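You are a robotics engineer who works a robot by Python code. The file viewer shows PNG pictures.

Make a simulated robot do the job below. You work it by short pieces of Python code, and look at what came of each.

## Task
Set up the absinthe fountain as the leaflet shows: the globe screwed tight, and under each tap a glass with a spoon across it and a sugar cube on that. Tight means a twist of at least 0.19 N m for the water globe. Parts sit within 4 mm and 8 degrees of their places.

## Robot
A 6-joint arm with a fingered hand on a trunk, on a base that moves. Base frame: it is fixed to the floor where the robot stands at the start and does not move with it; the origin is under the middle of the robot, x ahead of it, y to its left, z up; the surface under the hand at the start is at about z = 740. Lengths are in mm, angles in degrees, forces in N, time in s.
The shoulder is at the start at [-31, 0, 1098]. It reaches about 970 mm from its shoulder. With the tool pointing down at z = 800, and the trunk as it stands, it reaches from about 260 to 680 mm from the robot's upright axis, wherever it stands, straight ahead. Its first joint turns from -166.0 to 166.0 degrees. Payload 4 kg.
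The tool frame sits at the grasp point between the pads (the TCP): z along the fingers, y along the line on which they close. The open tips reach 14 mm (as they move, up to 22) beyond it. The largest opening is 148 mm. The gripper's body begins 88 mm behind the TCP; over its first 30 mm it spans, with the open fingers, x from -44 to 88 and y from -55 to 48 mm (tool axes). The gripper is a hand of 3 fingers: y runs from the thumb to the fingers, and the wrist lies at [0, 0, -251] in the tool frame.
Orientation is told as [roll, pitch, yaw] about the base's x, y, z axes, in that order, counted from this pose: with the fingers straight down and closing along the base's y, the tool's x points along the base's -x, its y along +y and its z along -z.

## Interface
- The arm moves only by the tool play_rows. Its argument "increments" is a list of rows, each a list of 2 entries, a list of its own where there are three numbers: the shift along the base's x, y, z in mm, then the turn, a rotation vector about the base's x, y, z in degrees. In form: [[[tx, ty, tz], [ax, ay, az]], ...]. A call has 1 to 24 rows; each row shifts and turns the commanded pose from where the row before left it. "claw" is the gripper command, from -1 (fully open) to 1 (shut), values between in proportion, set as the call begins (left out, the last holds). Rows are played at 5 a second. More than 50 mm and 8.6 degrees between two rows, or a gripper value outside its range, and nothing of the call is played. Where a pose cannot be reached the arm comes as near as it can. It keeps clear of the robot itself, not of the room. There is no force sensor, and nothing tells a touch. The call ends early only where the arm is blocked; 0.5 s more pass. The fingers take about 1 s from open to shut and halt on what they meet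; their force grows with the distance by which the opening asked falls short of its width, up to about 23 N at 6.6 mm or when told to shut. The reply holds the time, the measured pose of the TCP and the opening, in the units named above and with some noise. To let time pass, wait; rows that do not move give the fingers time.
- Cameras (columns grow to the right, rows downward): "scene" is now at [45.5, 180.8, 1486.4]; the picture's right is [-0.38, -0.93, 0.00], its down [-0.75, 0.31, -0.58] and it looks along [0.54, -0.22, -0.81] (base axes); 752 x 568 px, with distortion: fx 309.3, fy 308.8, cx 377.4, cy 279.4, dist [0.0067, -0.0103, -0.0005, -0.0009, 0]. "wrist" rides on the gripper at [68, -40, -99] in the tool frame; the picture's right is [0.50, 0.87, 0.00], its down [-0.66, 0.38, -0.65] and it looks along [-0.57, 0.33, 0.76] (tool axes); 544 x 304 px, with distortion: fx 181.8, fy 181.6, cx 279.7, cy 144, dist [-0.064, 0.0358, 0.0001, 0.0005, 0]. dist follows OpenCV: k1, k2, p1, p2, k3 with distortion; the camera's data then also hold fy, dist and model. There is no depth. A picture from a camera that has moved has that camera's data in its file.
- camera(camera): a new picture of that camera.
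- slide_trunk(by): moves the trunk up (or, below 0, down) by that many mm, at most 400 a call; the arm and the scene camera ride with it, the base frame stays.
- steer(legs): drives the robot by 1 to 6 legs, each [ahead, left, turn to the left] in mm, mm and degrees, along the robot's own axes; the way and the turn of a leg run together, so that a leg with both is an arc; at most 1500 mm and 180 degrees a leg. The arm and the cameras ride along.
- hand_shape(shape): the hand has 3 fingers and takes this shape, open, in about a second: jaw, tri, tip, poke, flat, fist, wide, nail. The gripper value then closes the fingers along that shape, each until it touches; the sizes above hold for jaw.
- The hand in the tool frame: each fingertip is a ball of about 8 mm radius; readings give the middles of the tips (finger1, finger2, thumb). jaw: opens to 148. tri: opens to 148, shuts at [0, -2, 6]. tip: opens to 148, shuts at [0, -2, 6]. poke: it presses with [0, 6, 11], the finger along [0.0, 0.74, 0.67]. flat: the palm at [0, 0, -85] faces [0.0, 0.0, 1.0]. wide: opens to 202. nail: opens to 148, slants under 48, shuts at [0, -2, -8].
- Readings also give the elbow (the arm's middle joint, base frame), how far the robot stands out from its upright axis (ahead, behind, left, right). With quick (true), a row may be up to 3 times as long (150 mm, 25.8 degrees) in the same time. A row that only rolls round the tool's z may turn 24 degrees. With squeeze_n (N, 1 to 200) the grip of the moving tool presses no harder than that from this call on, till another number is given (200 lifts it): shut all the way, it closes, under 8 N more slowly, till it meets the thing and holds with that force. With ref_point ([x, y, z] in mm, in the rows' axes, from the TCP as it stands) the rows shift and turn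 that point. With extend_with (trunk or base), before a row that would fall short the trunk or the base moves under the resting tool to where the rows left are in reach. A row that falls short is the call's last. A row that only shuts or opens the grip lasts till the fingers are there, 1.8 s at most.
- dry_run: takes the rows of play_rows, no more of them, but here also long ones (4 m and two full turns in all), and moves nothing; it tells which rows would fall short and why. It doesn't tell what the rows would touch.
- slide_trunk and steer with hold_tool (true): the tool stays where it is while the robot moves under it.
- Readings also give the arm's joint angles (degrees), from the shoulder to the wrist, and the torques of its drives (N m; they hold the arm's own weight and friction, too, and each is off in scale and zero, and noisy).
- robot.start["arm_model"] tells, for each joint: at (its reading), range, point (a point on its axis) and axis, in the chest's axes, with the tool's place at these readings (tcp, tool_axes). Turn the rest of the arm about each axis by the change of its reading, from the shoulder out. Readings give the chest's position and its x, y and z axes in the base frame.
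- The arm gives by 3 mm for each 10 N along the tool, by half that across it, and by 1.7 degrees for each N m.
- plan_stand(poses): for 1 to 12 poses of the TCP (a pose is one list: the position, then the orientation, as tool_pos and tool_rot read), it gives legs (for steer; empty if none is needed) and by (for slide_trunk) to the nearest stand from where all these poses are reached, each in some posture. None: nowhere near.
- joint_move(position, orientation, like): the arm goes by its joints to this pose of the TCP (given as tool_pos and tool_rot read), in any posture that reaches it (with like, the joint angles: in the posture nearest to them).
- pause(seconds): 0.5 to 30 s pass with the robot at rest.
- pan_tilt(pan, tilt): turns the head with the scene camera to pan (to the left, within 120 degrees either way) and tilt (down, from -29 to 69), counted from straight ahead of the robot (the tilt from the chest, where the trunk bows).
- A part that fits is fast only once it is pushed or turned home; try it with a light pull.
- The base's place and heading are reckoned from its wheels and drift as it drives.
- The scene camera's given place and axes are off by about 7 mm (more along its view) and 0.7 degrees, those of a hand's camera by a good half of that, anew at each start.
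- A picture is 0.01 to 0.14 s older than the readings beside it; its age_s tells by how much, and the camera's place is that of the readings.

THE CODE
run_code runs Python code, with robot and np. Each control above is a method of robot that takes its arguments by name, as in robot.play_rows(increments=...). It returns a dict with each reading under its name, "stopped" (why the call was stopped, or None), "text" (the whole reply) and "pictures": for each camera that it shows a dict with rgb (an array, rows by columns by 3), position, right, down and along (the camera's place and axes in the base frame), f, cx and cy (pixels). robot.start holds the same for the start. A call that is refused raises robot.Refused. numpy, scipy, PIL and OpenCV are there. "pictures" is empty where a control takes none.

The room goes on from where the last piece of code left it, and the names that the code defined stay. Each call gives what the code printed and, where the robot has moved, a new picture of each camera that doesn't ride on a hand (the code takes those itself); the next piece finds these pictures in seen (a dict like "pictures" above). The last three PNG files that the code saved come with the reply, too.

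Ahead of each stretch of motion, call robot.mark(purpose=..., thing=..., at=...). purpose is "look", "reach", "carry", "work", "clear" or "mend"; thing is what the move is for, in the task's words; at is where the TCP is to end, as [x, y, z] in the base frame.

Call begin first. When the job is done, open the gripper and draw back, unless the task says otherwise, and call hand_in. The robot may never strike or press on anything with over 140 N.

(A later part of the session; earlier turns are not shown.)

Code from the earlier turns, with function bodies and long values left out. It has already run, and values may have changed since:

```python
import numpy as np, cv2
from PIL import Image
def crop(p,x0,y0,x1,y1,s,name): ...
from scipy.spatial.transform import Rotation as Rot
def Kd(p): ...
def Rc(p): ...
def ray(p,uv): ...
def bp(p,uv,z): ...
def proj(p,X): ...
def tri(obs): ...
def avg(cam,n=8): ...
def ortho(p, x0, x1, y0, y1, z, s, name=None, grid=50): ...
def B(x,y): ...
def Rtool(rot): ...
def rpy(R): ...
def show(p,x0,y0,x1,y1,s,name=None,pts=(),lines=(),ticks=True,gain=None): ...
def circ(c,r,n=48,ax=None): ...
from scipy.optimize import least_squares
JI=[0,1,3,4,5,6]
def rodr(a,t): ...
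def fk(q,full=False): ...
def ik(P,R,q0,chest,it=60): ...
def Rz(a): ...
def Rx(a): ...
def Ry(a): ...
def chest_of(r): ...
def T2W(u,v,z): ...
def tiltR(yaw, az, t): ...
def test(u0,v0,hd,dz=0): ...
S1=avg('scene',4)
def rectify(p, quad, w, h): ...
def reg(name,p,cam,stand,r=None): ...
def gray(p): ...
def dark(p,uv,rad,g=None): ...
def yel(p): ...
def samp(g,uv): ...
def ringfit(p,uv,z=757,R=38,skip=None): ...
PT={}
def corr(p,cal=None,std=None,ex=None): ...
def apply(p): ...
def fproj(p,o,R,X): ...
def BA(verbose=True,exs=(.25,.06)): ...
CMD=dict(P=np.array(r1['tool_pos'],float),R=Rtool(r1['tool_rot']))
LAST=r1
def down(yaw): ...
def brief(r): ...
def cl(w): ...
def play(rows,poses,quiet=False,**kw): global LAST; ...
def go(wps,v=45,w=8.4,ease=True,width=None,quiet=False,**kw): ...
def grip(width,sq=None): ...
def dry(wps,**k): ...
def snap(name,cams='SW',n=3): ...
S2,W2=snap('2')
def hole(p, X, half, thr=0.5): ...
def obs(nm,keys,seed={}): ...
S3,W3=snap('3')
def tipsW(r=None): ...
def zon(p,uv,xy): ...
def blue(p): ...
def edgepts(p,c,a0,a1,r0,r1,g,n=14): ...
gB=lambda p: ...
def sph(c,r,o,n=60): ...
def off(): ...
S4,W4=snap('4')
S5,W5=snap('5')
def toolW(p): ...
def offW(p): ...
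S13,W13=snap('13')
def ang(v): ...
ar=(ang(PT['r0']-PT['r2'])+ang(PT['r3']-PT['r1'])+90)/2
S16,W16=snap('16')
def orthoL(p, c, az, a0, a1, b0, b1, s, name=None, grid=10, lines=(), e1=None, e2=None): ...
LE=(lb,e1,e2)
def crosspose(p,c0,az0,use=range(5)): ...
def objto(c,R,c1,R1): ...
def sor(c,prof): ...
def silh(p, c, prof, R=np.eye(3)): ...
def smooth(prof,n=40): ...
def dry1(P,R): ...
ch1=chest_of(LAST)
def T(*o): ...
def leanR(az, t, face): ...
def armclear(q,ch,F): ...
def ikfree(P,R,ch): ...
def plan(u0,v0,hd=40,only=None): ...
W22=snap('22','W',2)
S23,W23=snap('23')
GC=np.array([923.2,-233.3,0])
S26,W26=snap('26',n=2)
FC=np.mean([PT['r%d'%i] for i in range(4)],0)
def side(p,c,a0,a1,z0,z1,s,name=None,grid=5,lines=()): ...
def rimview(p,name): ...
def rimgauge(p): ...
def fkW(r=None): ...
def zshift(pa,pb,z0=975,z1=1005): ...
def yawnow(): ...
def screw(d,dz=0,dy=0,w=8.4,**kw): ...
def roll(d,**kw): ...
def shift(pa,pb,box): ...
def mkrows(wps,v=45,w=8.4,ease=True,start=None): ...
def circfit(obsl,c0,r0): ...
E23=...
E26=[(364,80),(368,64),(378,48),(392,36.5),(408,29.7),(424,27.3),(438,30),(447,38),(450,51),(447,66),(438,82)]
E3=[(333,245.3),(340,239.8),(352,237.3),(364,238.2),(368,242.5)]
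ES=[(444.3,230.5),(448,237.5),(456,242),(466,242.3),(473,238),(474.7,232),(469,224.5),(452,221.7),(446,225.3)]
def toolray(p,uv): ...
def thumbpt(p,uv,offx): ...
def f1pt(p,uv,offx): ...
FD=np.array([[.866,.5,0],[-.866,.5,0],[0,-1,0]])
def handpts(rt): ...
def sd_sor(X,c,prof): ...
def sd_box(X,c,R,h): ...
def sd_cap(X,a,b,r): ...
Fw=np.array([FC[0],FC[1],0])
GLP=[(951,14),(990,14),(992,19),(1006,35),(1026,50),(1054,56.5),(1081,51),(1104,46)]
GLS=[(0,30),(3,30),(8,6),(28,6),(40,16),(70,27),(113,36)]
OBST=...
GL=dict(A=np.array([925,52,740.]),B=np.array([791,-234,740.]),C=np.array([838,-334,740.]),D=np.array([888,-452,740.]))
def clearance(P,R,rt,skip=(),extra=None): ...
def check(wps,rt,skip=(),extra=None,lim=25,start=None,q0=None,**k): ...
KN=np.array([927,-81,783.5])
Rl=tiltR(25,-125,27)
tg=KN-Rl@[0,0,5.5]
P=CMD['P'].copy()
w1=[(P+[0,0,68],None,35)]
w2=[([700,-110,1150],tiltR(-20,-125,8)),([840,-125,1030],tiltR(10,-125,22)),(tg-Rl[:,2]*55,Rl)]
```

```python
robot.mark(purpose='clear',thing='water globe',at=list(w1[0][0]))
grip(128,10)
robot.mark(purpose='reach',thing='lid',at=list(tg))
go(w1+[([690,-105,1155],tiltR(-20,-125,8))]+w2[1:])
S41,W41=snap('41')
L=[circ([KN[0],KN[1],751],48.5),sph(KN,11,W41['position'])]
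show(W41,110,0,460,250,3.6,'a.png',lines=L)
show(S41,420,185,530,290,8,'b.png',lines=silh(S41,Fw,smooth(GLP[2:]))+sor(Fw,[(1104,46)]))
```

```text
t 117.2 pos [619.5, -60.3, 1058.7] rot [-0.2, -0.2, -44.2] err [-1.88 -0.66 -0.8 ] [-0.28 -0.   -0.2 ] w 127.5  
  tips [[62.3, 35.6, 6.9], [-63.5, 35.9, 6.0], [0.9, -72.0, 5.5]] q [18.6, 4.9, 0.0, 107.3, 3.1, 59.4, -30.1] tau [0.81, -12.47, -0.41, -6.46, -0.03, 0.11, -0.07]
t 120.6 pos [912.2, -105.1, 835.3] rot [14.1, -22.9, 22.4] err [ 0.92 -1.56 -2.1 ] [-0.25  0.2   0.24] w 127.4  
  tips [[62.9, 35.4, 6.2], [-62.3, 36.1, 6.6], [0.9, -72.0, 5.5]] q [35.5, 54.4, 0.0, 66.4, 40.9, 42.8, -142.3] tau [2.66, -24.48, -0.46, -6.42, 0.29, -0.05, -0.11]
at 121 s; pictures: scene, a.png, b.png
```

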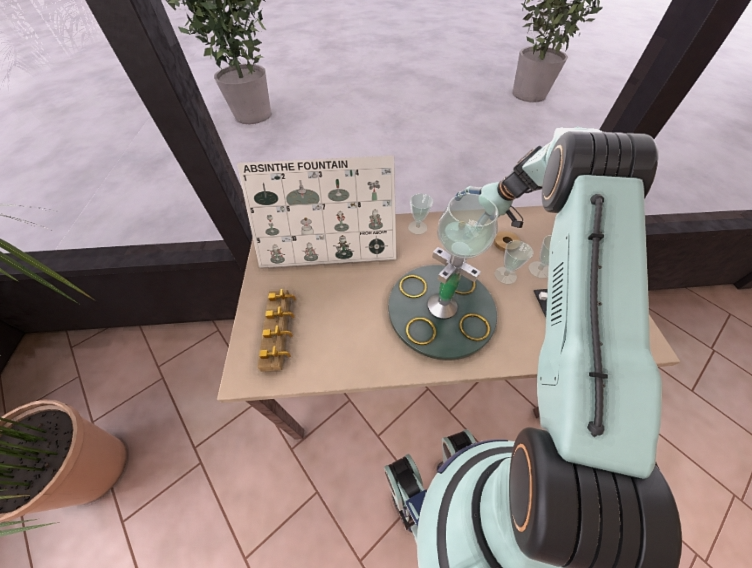

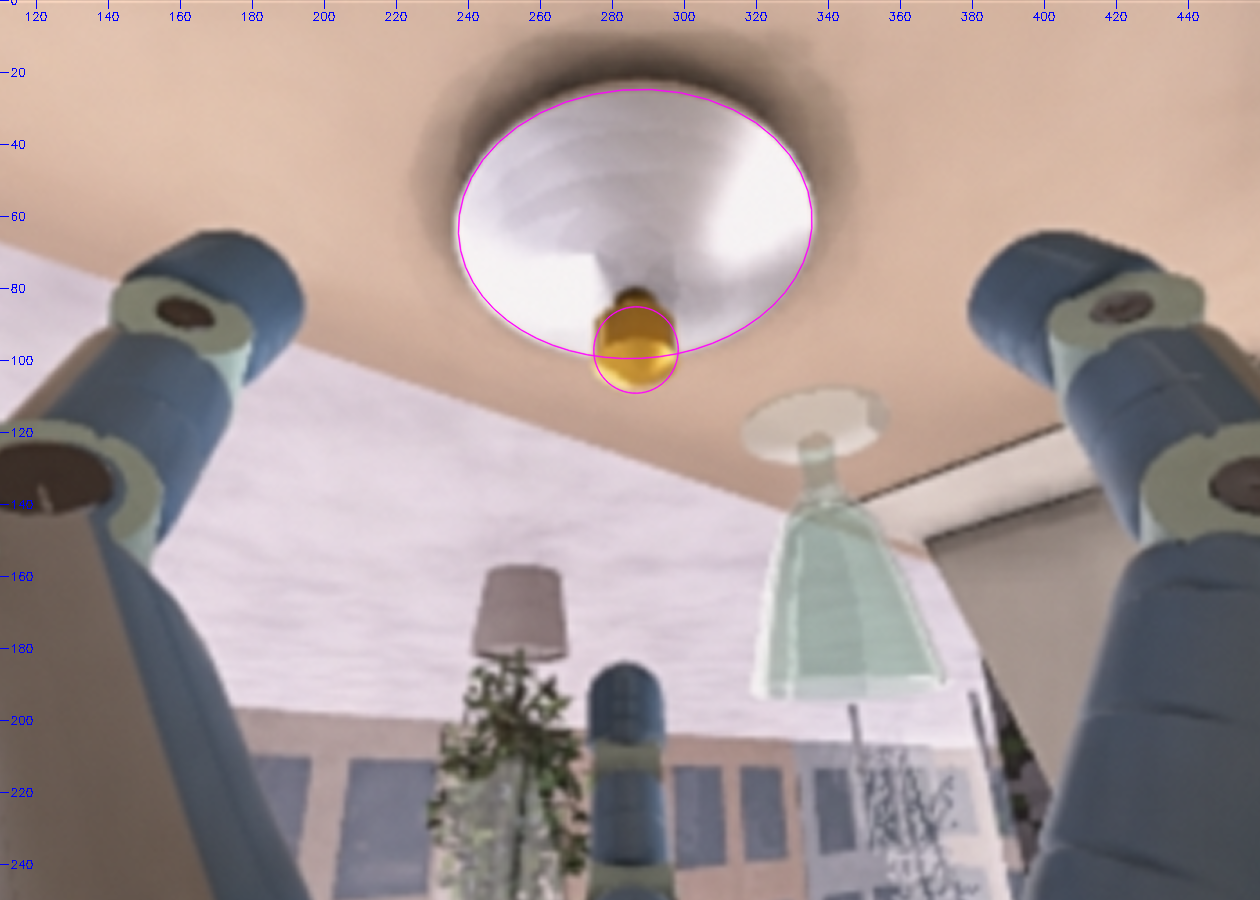

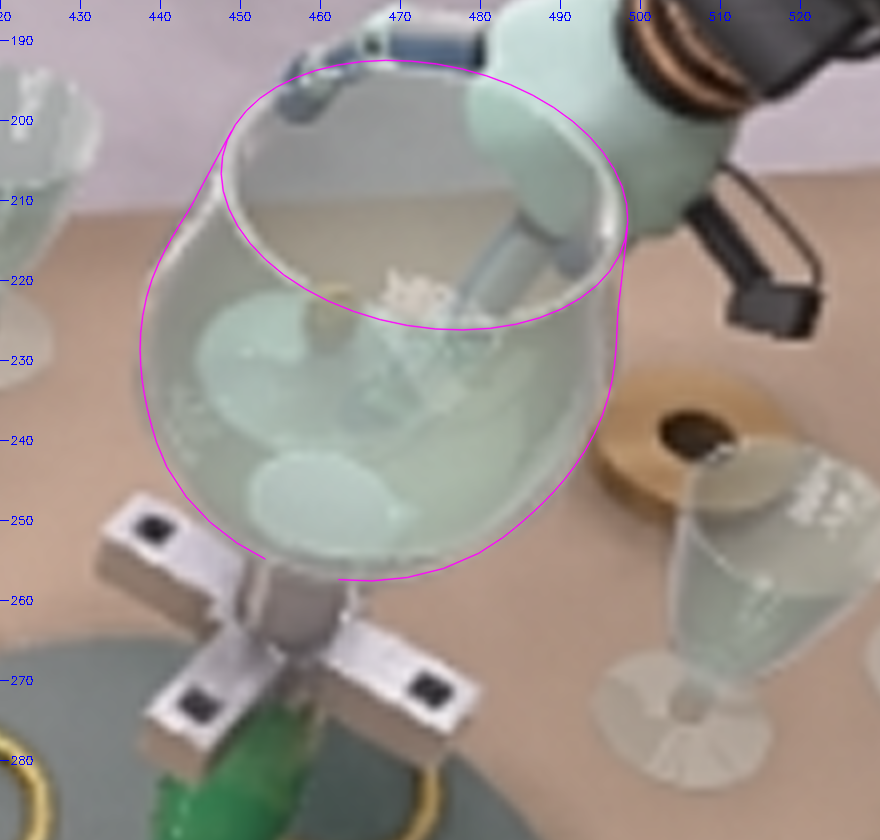

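```python
show(W41,225,10,345,120,8,'a.png',lines=[circ([KN[0],KN[1],z],r_) for z,r_ in ((749,49),(777,10.5),(786,10.5),(769,5.5))])
E41=[(236.3,62),(245,39),(262,27),(286,22),(310,27),(328,40),(336.5,60),(330,80),(312,94),(262,95),(243,81)]
print(circfit([(W23,E23),(W26,E26),(W3,E3),(S1,ES),(W41,E41)],[930,-84,748],46))
gA,e=tri([(W41,(336.3,118.5)),(S5,(417.5,226.3)),(W5,(406,102))]);print(gA,e)
side(W41,gA,-50,50,730,880,6.5,'b.png',10)
```

```text
(array([928.07, -79.27, 751.04,  50.08]), np.float64(1.6811871233265672))
[922.66  59.9  742.71] [array([-0.4,  1. ]), array([-0.4,  0.7]), array([-0.3,  0.7])]
right dir [np.float64(0.9648454023567354), np.float64(-0.262818092130411), 0]
at 121 s; pictures: a.png, b.png
```

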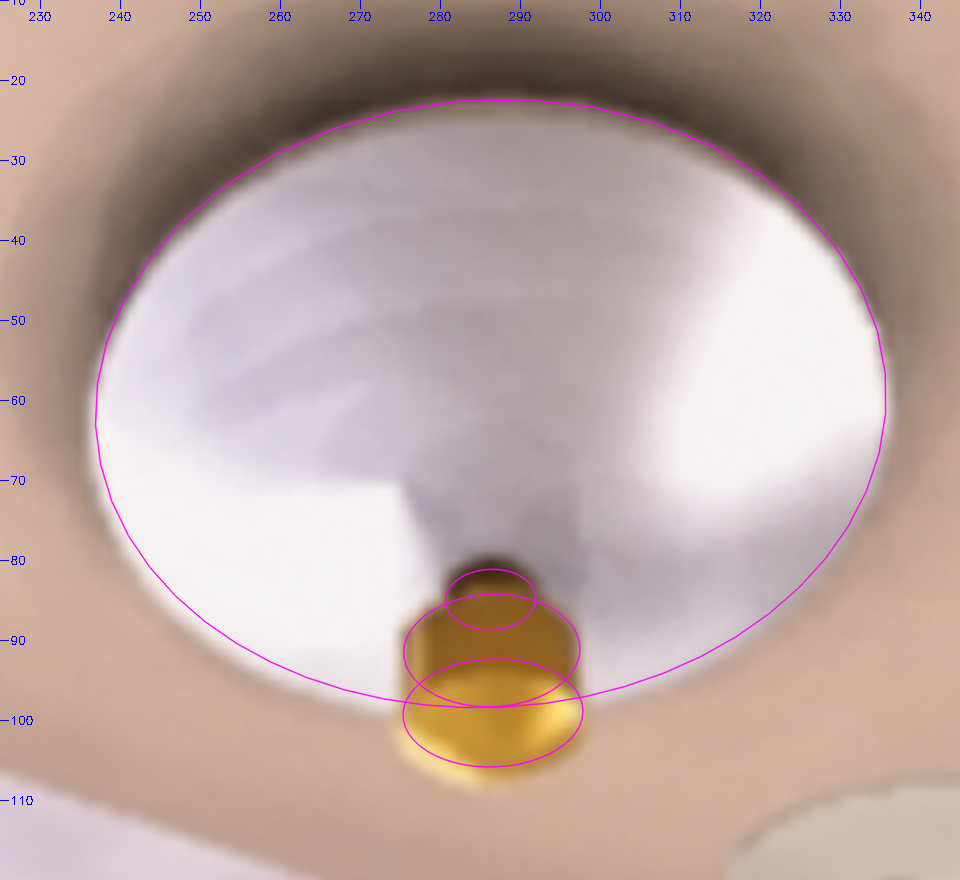

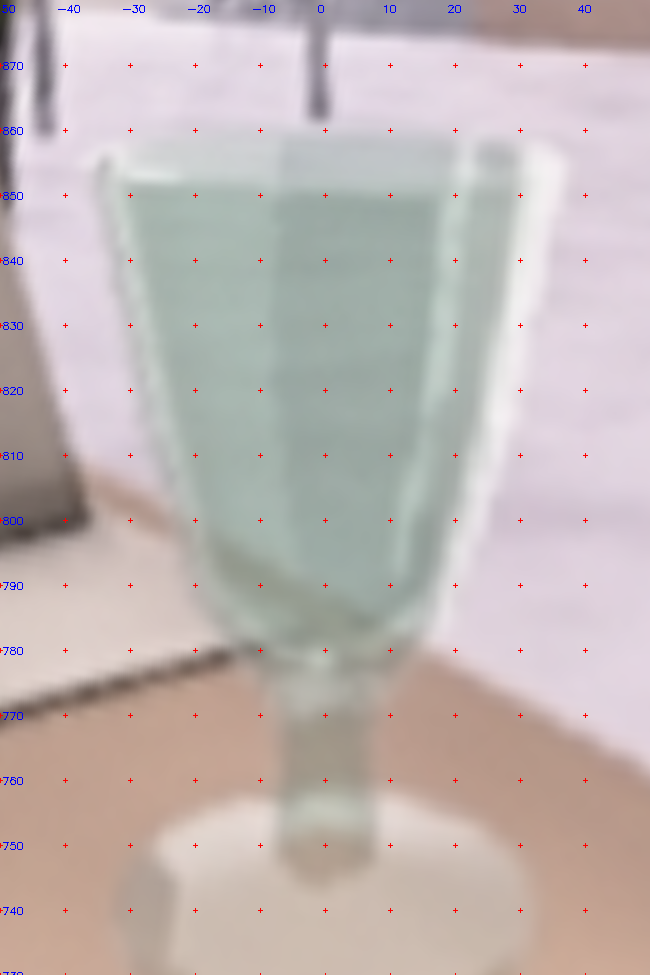

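```python
GLS=[(0,32),(3,32),(8,7.5),(32,7.5),(40,15),(50,21),(60,24.5),(80,29.5),(115,36)];GL['A']=np.array([923.3,59.5,740])
KN=np.array([927.2,-80.7,780.5])
tg=KN-Rl@[-.4,.6,5.3]-(off()+offW(W41))/2*.7
go([(tg-Rl[:,2]*16,Rl,9),(tg,Rl,6)],ease=False,width=40)
W42=snap('42','W',1);print(offW(W42))
show(W42,200,30,370,190,6,'a.png',lines=[circ([KN[0],KN[1],z],r_) for z,r_ in ((749,49),(776,11),(786.5,11))])
```

```text
t 122.6 pos [924.1, -84.0, 785.5] rot [14.1, -23.0, 22.1] err [-0.68 -1.86 -0.9 ] [-0.21  0.11 -0.06] w 39.5  
  tips [[19.7, 11.0, 2.9], [-18.4, 11.4, 3.7], [0.2, -25.6, 4.3]] q [33.2, 61.6, 0.0, 59.8, 41.0, 41.0, -140.6] tau [2.51, -24.55, -0.38, -6.11, 0.32, -0.14, -0.08]
[ 0.7  -1.42 -1.16]
at 123 s; pictures: scene, a.png
```

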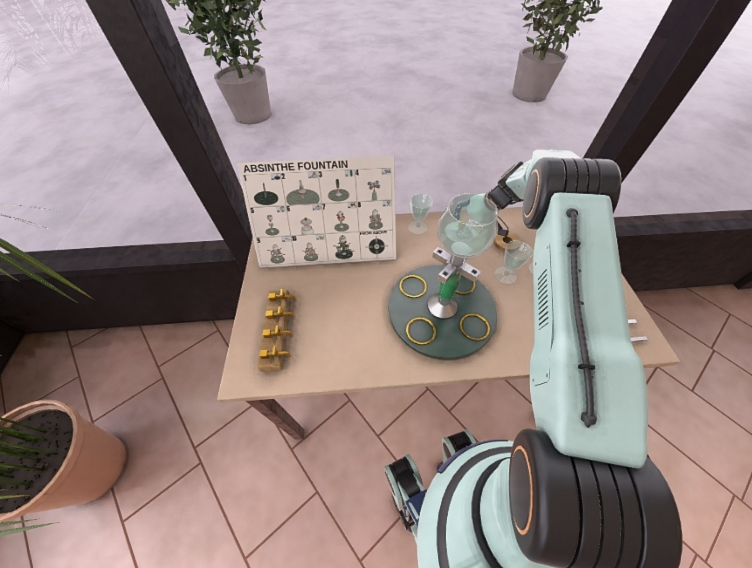

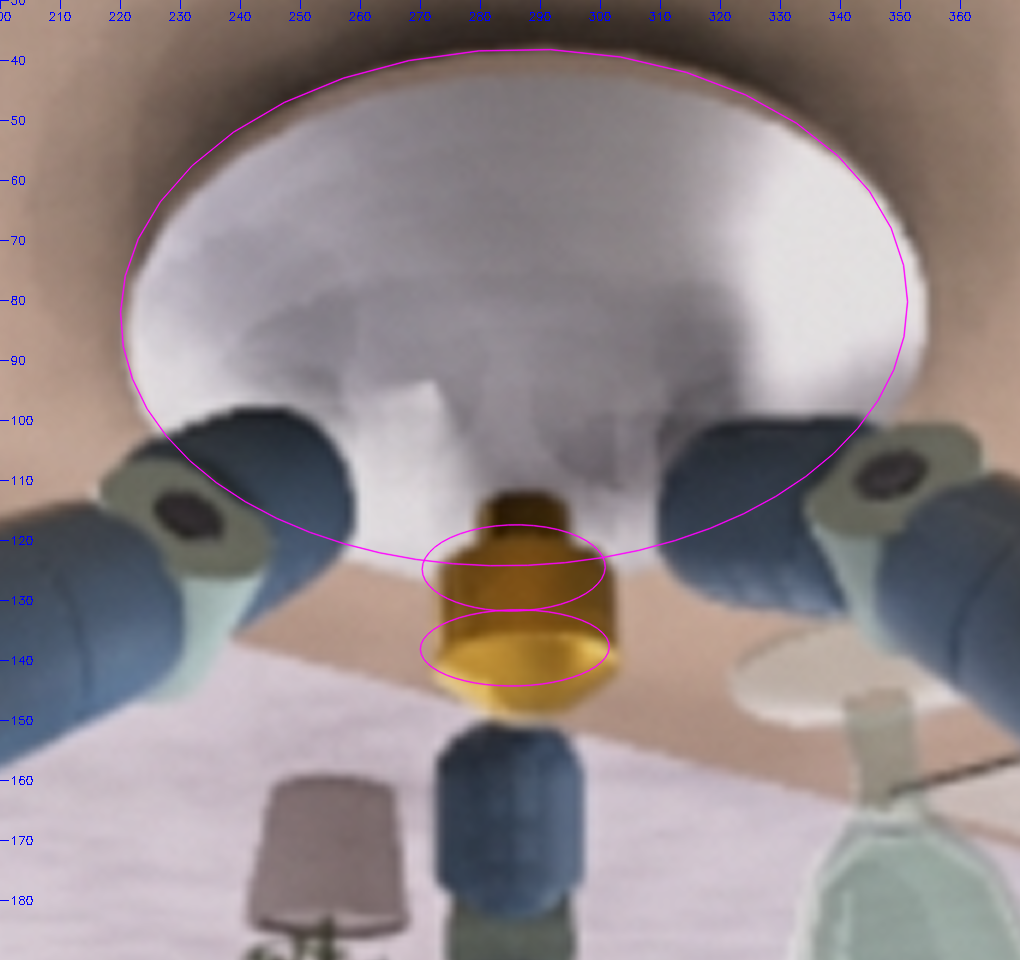

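```python
tp_,R_=toolW(W42);print(tp_+np.array(LAST['fingertips'])@R_.T,W42['position'])
for uv in[(288,126),(288,141),(288,150)]: print(zon(W42,uv,[928.5,-80.5]))
print(tri([(W42,(288,141.3)),(W41,(286.3,100.7)),(W23,(398.3,69))]))
show(W42,200,30,370,190,6,'a.png',lines=[sph(tp_+R_@t,8,W42['position']) for t in LAST['fingertips']])
```

```text
[[ 904.44  -79.83  777.43]
 [ 936.96  -65.99  791.69]
 [ 938.04 -104.11  775.55]] [ 863.87 -178.81  837.81]
(np.float64(776.3121839303767), np.float64(2.786058076980005))
(np.float64(788.1467160922), np.float64(2.580721923313981))
(np.float64(794.8702212259067), np.float64(2.466038475969771))
(array([926.18, -81.94, 789.1 ]), [array([-2. , -0.4]), array([0.5, 0.7]), array([ 0.5, -0.8])])
at 123 s; pictures: a.png
```

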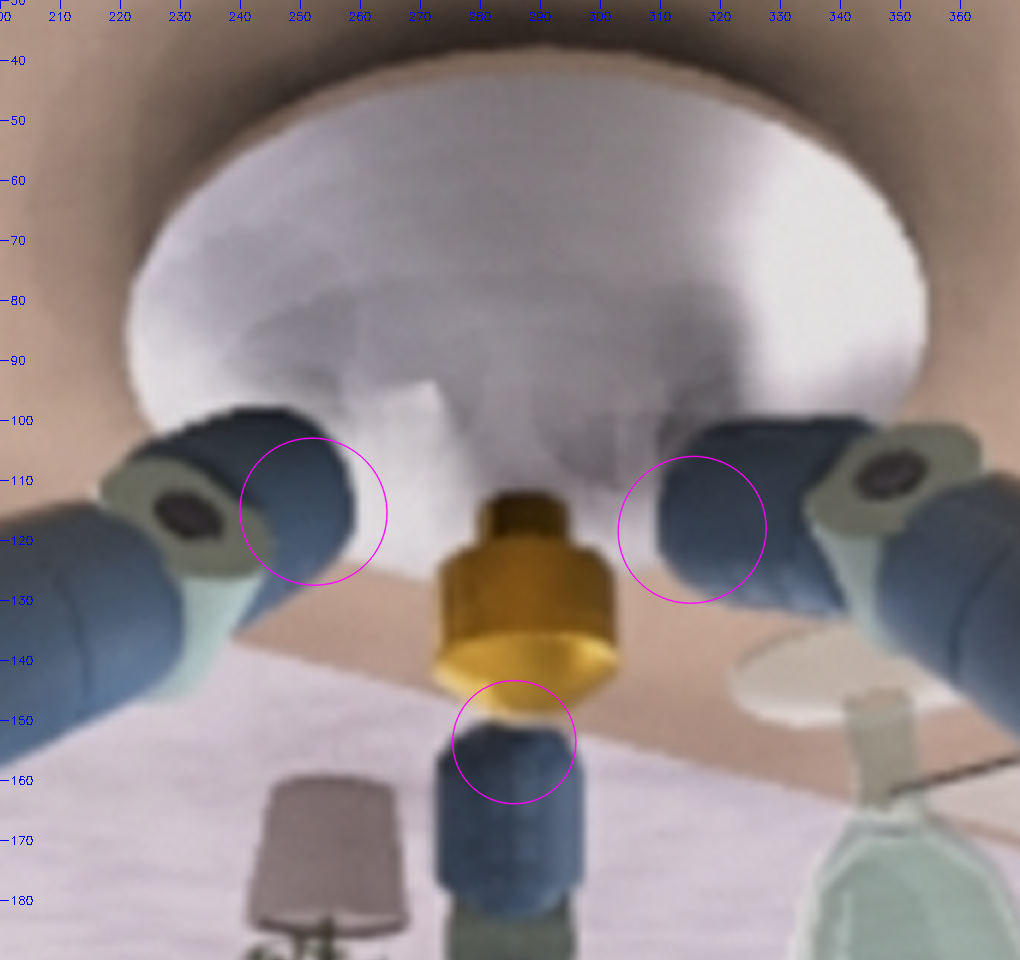

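```python
grip(0,8)
W43=snap('43','W',1)
robot.mark(purpose='carry',thing='lid onto the globe',at=[FC[0],FC[1],1140])
go([(CMD['P']+[-3,-3,30],None,15)],ease=False)
W44=snap('44','W',2)
a=show(W43,200,20,370,190,4,None);b=show(W44,200,20,370,190,4,None);Image.fromarray(np.hstack([a,b])).save('a.png')
```

```text
t 123.9 pos [924.0, -83.8, 785.9] rot [14.1, -23.0, 22.1] err [-0.78 -1.66 -0.5 ] [-0.21  0.11 -0.06] w 20.2  
  tips [[15.6, 9.1, 6.2], [-14.7, 8.1, 5.6], [-0.1, -18.6, 5.2]] q [33.2, 61.6, 0.0, 59.8, 40.9, 41.0, -140.6] tau [2.52, -23.89, -0.42, -6.92, 0.06, -0.03, -0.07]
t 124.9 pos [920.5, -85.5, 815.6] rot [14.1, -23.0, 22.1] err [-1.28 -0.36 -0.8 ] [-0.21  0.11 -0.06] w 19.2  
  tips [[15.6, 9.1, 6.2], [-14.1, 8.3, 5.4], [0.2, -16.5, 4.7]] q [33.6, 57.7, 0.0, 62.7, 40.3, 41.9, -140.0] tau [2.8, -24.03, -0.52, -7.67, 0.34, 0.03, -0.08]
at 125 s; pictures: scene, a.png
```

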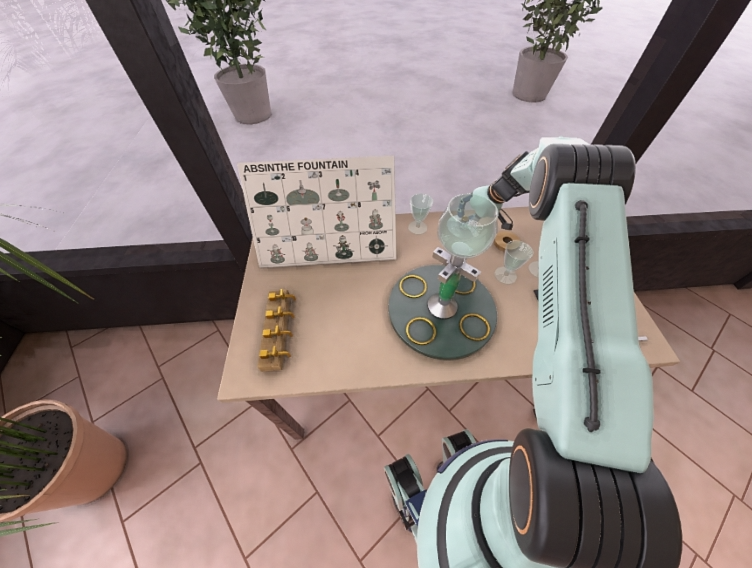

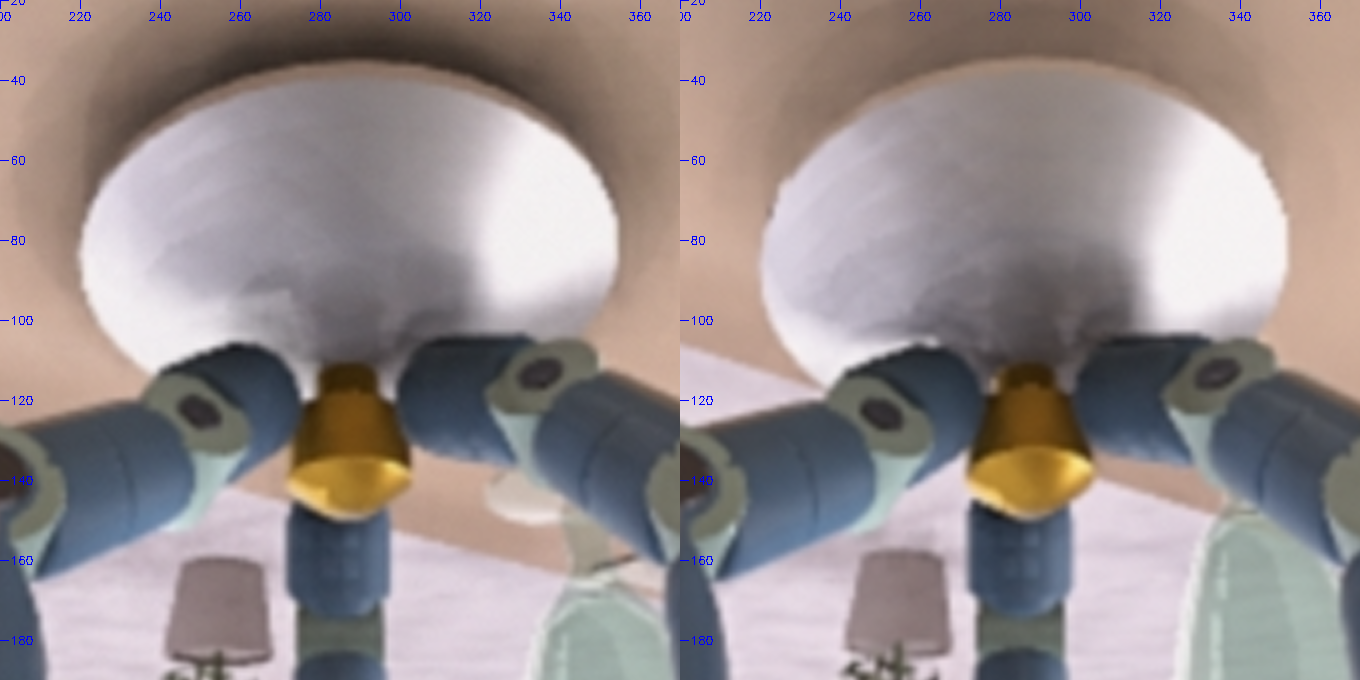

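```python
tp_,R_=toolW(W43)
lidc=(np.array([927.2,-80.7,750])-tp_)@R_;Rl=CMD['R']
ex=np.vstack([circ([927.2,-80.7,z],r_,16) for z,r_ in((741,41),(750,48))]);ex=((ex-tp_)@R_,np.full(len(ex),2.))
tg=np.array([FC[0],FC[1],1128])-Rl@lidc
wps=[([880,-105,960],None),([790,-105,1130],None),([735,-92,1172],None),(tg,None,35)]
check(wps,18,extra=ex,lim=30)
go(wps,v=42)
S45,W45=snap('45')
show(W45,180,0,390,190,5.5,'a.png',lines=[circ([*FC[:2],z],r_) for z,r_ in ((1104,46),(1128,49),(1131,49))])
show(S45,430,160,520,250,9,'b.png',lines=[circ([*FC[:2],z],r_) for z,r_ in ((1104,46),(1128,49))])
```

```text
rows 14 ikerr 0.0 armclear 67 qmin [  33.  -11.   64.   31.   42. -140.] qmax [  39.   56.  114.   40.   62. -126.] maxstep 6.7
   {'globe': (12.8, 'held', [620.0, -63.0, 1164.0]), 'glassB': (28.8, 'cam', [918.0, -87.0, 828.0])}
t 128.4 pos [618.2, -61.3, 1162.3] rot [14.1, -23.0, 22.1] err [-1.48  1.64 -1.3 ] [-0.21  0.11 -0.06] w 19.1  
  tips [[15.6, 9.1, 6.2], [-14.1, 8.3, 5.4], [0.2, -15.8, 4.6]] q [32.3, -11.0, 0.0, 114.3, 31.1, 55.1, -125.4] tau [0.95, -8.35, -0.35, -7.61, 0.35, -0.17, -0.09]
at 128 s; pictures: scene, a.png, b.png
```

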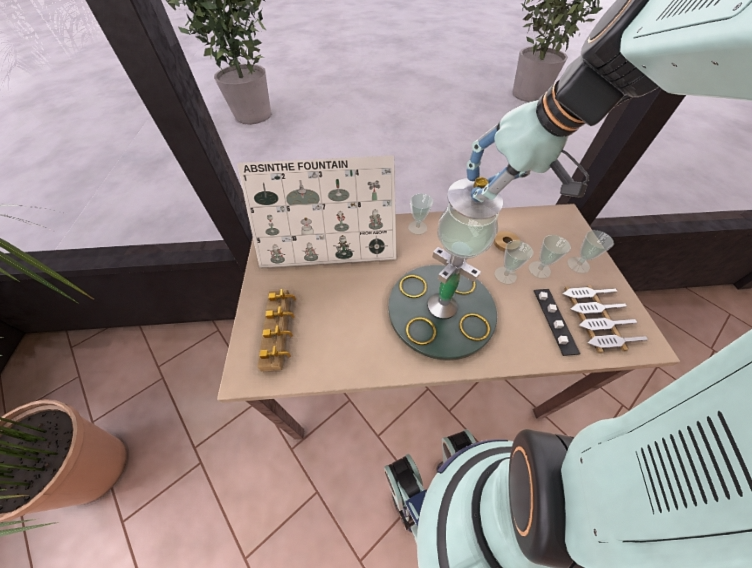

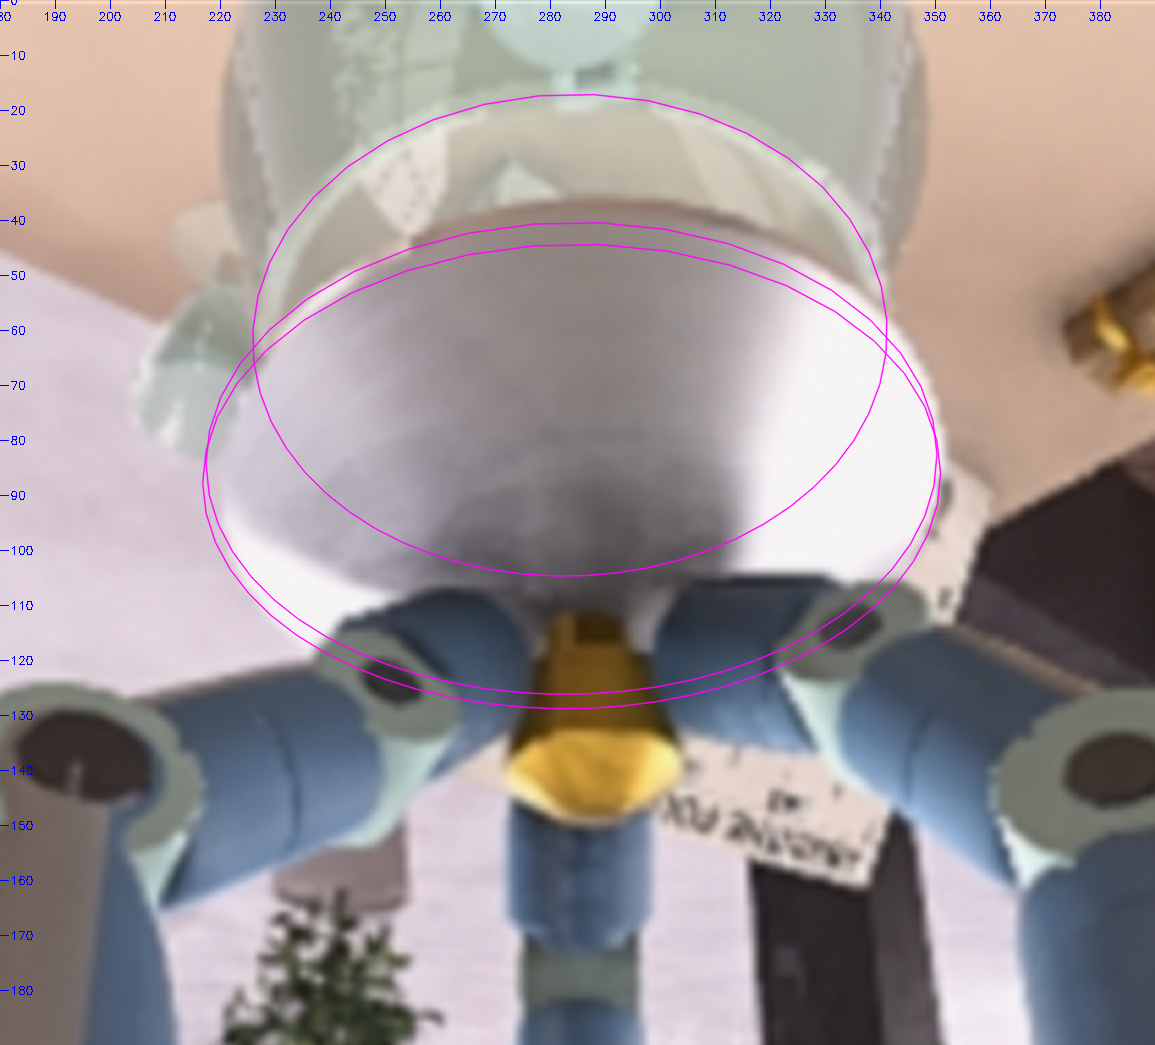

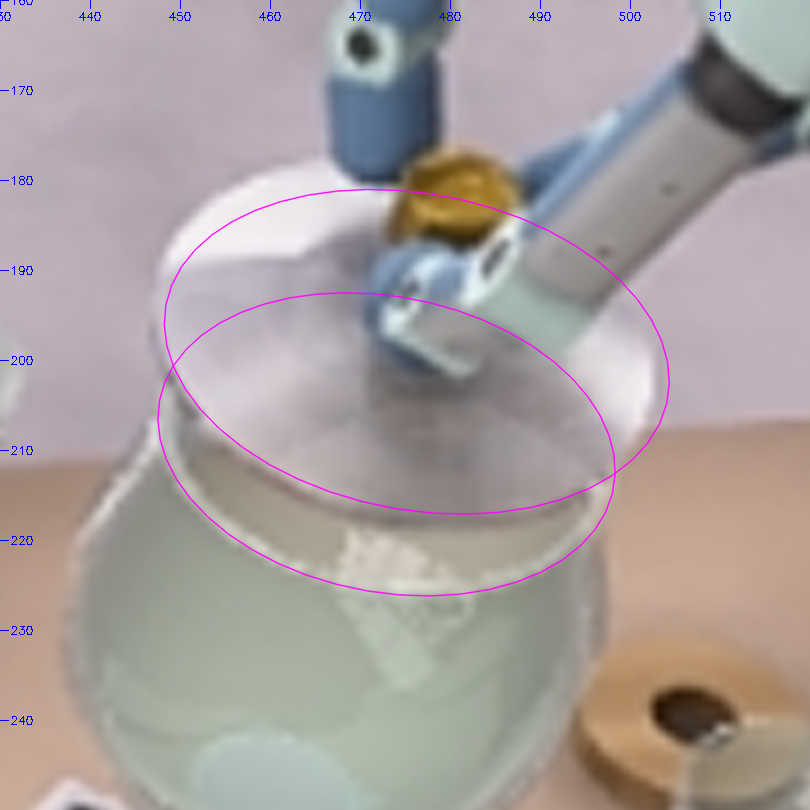

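```python
def ringdist(p,E,c,R,rad):
    C=circ(c,rad,180,R);v=ray(p,E);d=C-p['position']
    t=d@v.T;dist=np.sqrt(np.maximum((d*d).sum(1)[:,None]-t*t,0));i=dist.argmin(0)
    pt=p['position']+v*t[i,np.arange(len(v))][:,None];sg=np.sign(((pt-C[i])*(C[i]-c)).sum(1))
    return dist.min(0)*sg
Ew=[(287,35.3),(265,37.5),(248,44),(232,57),(220.5,80),(352,78),(344,58),(330,45),(310,37.7),(222,96)]
Es=[(452,208),(462,214.3),(478,218.3),(492,216.8),(500,211),(447.3,196),(452,184.5),(463,178.3),(503,203)]
def f(x):
    R=Rot.from_rotvec([x[3],x[4],0]).as_matrix();c=x[:3];k=c+R[:,2]*38
    return np.r_[ringdist(W45,Ew,c,R,x[5])-1.5,ringdist(S45,Es,c,R,x[5])-1.5,(proj(W45,k)-[288,139.3])*.7,(proj(S45,k)-[481,181.7]),(x[5]-48)]
s=least_squares(f,[FC[0],FC[1],1127,0,0,48],diff_step=1e-4,x_scale=[1,1,1,.02,.02,1]) if False else least_squares(lambda y:f(y+[FC[0],FC[1],1127,0,0,48]),np.zeros(6),x_scale=[1,1,1,.02,.02,1])
x=s.x+[FC[0],FC[1],1127,0,0,48];print(x,np.degrees(x[3:5]),np.std(s.fun),FC)
cL=x[:3];RL=Rot.from_rotvec([x[3],x[4],0]).as_matrix()
show(W45,180,0,390,190,4,'a.png',lines=[circ(cL,49.3,60,RL),circ(cL+RL[:,2]*38,11,30,RL)])
show(S45,430,160,520,250,8,'b.png',lines=[circ(cL,49.3,60,RL),circ(cL+RL[:,2]*38,11,30,RL)])
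```

```text
[ 620.95  -57.91 1127.96    0.07   -0.07   48.19] [ 4.26 -4.18] 0.6708096336289794 [621.51 -60.22 761.66]
at 128 s; pictures: a.png, b.png
```

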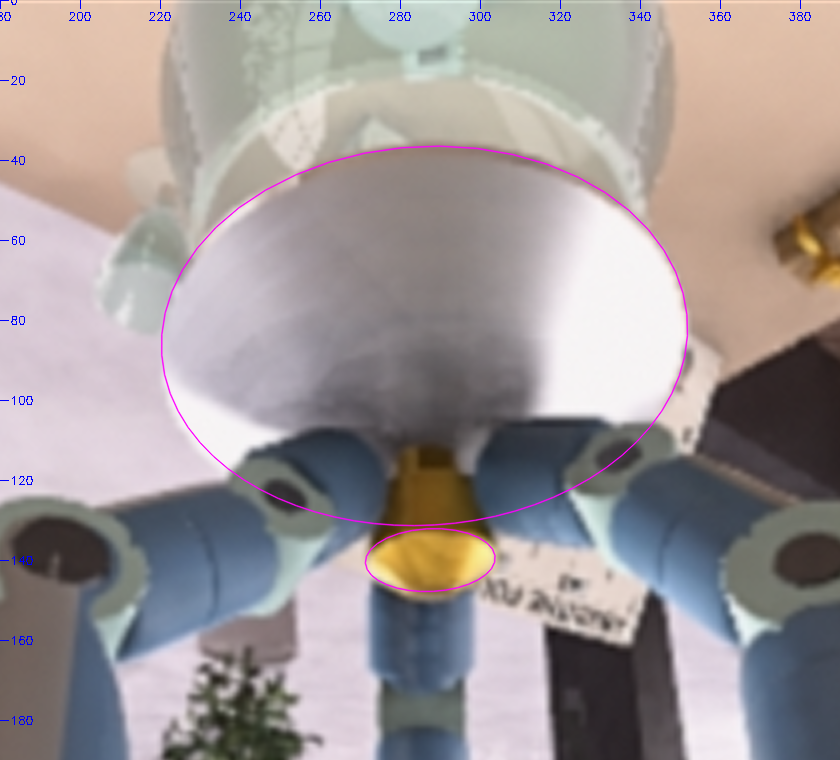

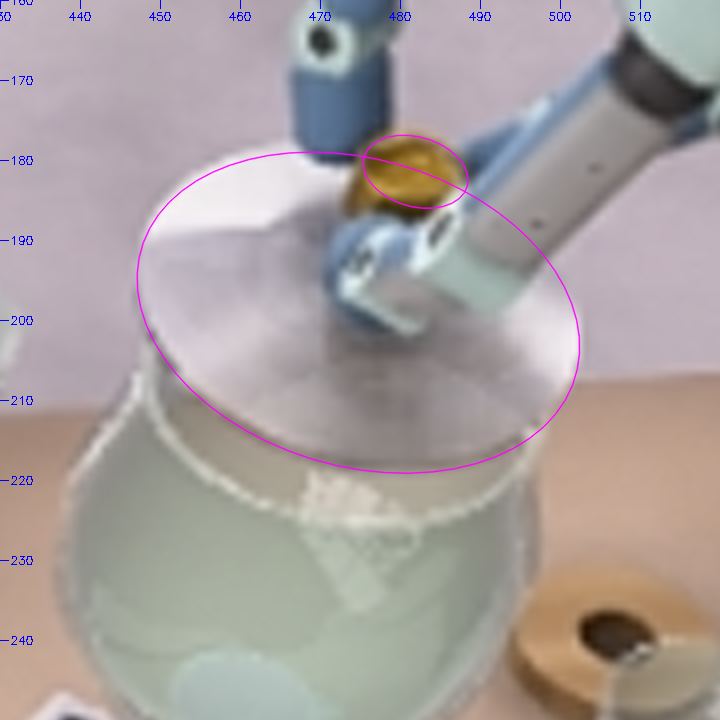

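```python
a=objto(cL,RL,[FC[0],FC[1],1119],np.eye(3));b=objto(cL,RL,[FC[0],FC[1],1104.5],np.eye(3))
go([(*a,6),(*b,4)],w=3,ease=False)
S46,W46=snap('46',n=2)
L=[circ([*FC[:2],z],r_) for z,r_ in ((1105,49.3),(1143,11))]
show(W46,180,0,390,190,4,'a.png',lines=L)
show(S46,430,170,520,260,8,'b.png',lines=L)
```

```text
t 129.9 pos [621.4, -62.2, 1142.2] rot [11.9, -17.5, 22.9] err [-1.48  0.44  1.8 ] [ 0.08  0.2  -0.03] w 19.5  
  tips [[16.3, 9.0, 6.5], [-14.1, 8.3, 5.4], [0.6, -15.6, 3.4]] q [29.9, -7.4, 0.0, 111.9, 25.1, 56.6, -120.0] tau [1.28, -8.39, -0.35, -6.83, -0.02, -0.55, 0.02]
at 130 s; pictures: scene, a.png, b.png
```

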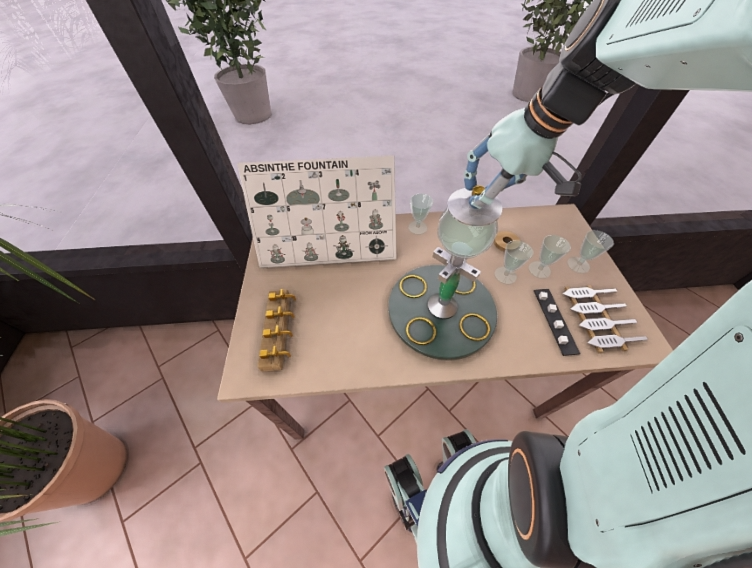

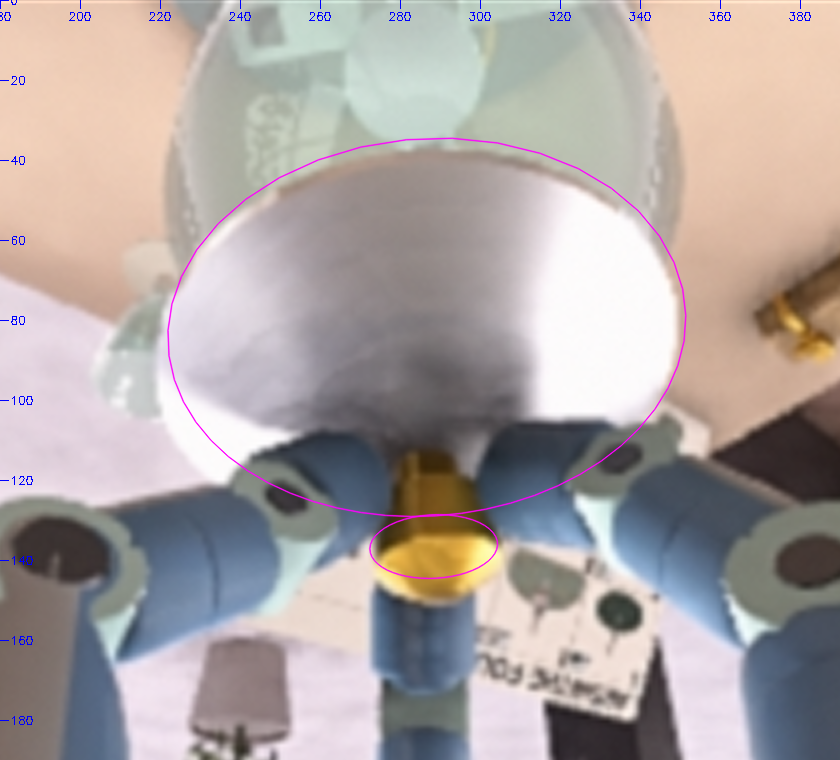

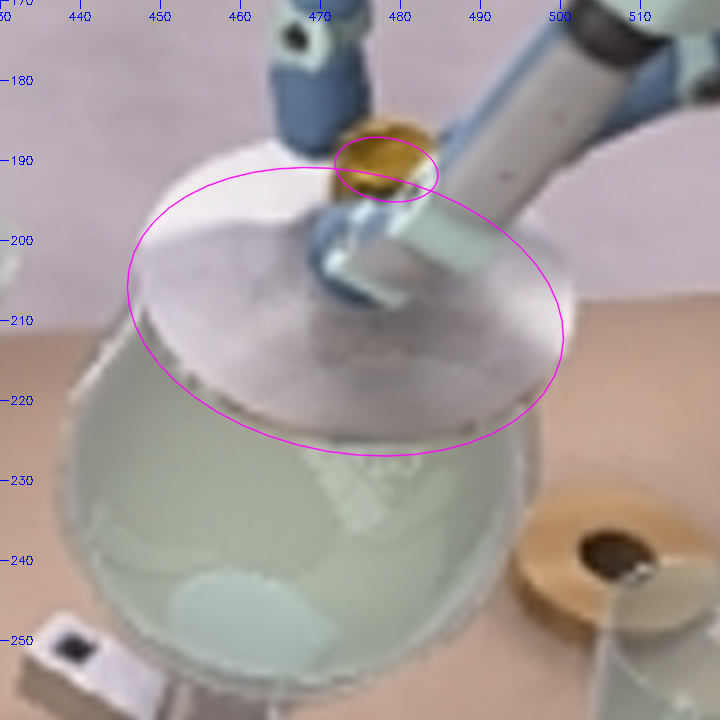

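```python
def loc(p,keys=('r0','r1','r2','r3'),extra=(),sg=(.8,.08),quiet=False):
    ob=[]
    for k in keys:
        uv=proj(p,PT[k])
        try:
            f=ringfit(p,uv,z=PT[k][2],R=35.6)
            if f[2]>=14 and f[3]<.6 and abs(f[1]-35.6)<1.2: ob.append((PT[k],f[0],.25*np.sqrt(60/f[2])))
        except Exception as e: pass
    ob+=list(extra)
    if not ob: print('no loc');return
    X=np.array([o[0] for o in ob]);uv=np.array([o[1] for o in ob]);s_=np.array([o[2] for o in ob])
    def f(e):
        o,R=corr(p,ex=e);return np.r_[((fproj(p,o,R,X)-uv)/s_[:,None]).ravel(),e/np.repeat(sg,3)]
    s=least_squares(f,np.zeros(6),loss='soft_l1');p['ex']=s.x;apply(p)
    if not quiet: print('loc',p['name'],len(ob),s.x,'res',np.abs(proj(p,X)-uv).max().round(2))
loc(S46);loc(S45);loc(S41)
def lidfit(obsl,kn,c0):
    def f(y):
        x=y+[*c0,0,0,48];R=Rot.from_rotvec([x[3],x[4],0]).as_matrix();c=x[:3];k=c+R[:,2]*38
        return np.concatenate([ringdist(p,E,c,R,x[5])-1.5 for p,E in obsl]+[(proj(p,k)-uv)*.7 for p,uv in kn]+[[x[5]-48]])
    s=least_squares(f,np.zeros(6),x_scale=[1,1,1,.02,.02,1]);x=s.x+[*c0,0,0,48];print(x[:3],np.degrees(x[3:5]),x[5],np.std(s.fun));return x[:3],Rot.from_rotvec([x[3],x[4],0]).as_matrix()
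S46b=snap('46b','S',5);W46b=snap('46b','W',5);loc(S46b)
show(W46b,205,20,365,160,7,'a.png')
show(S46b,435,178,512,240,15,'b.png',lines=[circ([*FC[:2],1104],46)])
```

```text
loc S46 4 [ 0.01  0.03  0.   -0.    0.   -0.  ] res 0.05
loc S45 4 [-0.01  0.07 -0.01 -0.01  0.    0.  ] res 0.08
loc S41 3 [ 0.06  0.01  0.01 -0.    0.01 -0.  ] res 0.03
loc S46b 4 [ 0.01  0.03  0.   -0.    0.   -0.  ] res 0.08
at 130 s; pictures: a.png, b.png
```

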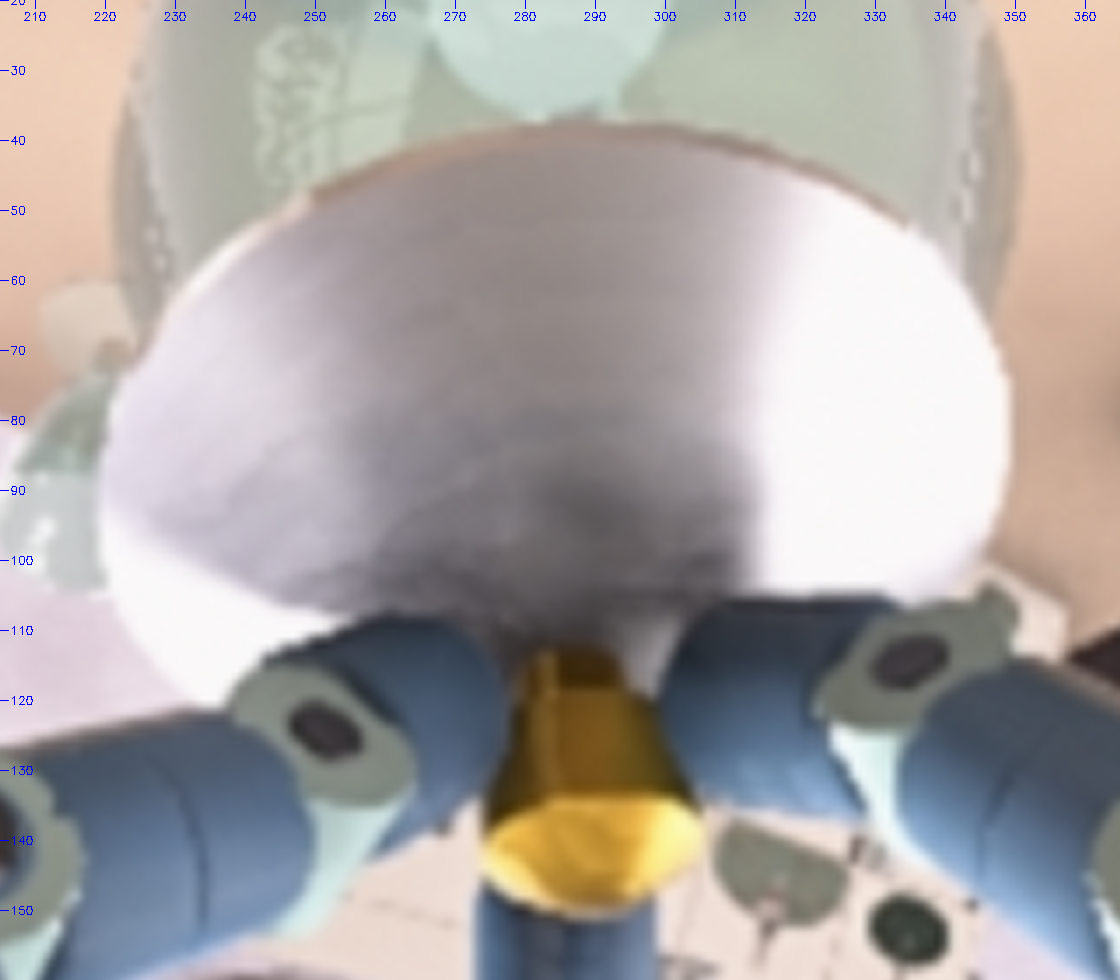

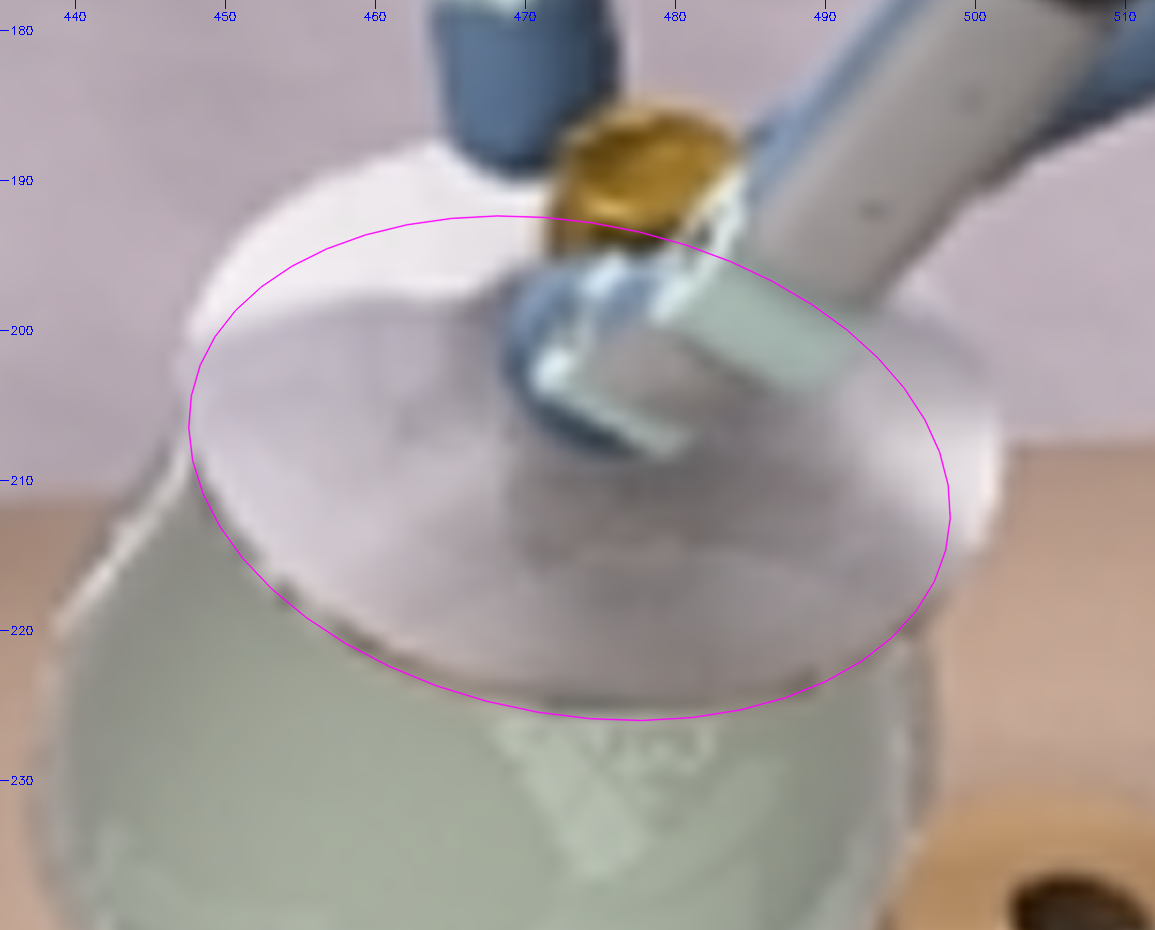

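```python
Ew=[(290,37),(270,39.5),(250,47),(232,62),(221,80),(219,94),(224,112),(349.3,80),(345,62),(335,51),(315,40.5)]
Es=[(450,213.3),(459,221),(470,225),(480,225.8),(489,224),(496,220),(501.8,209),(446.8,204),(450,194.7),(457,189.7),(464,187.5),(500,201.5)]
cL,RL=lidfit([(W46b,Ew),(S46b,Es)],[(W46b,(289.5,140.3)),(S46b,(478.3,189.7))],[FC[0],FC[1],1108]);print(FC,offW(W46b),fkW())
show(W46b,205,20,365,160,5,'a.png',lines=[circ(cL,49.3,60,RL),circ(cL+RL[:,2]*38,11,30,RL)])
show(S46b,435,178,512,240,11,'b.png',lines=[circ(cL,49.3,60,RL),circ(cL+RL[:,2]*38,11,30,RL)])
```

```text
[ 622.77  -61.01 1109.66] [-0.41 -4.13] 47.83952970722507 0.40157902002211615
[621.51 -60.22 761.66] [-0.61  0.13  1.53] [ 621.01  -61.35 1142.31]
at 130 s; pictures: a.png, b.png
```

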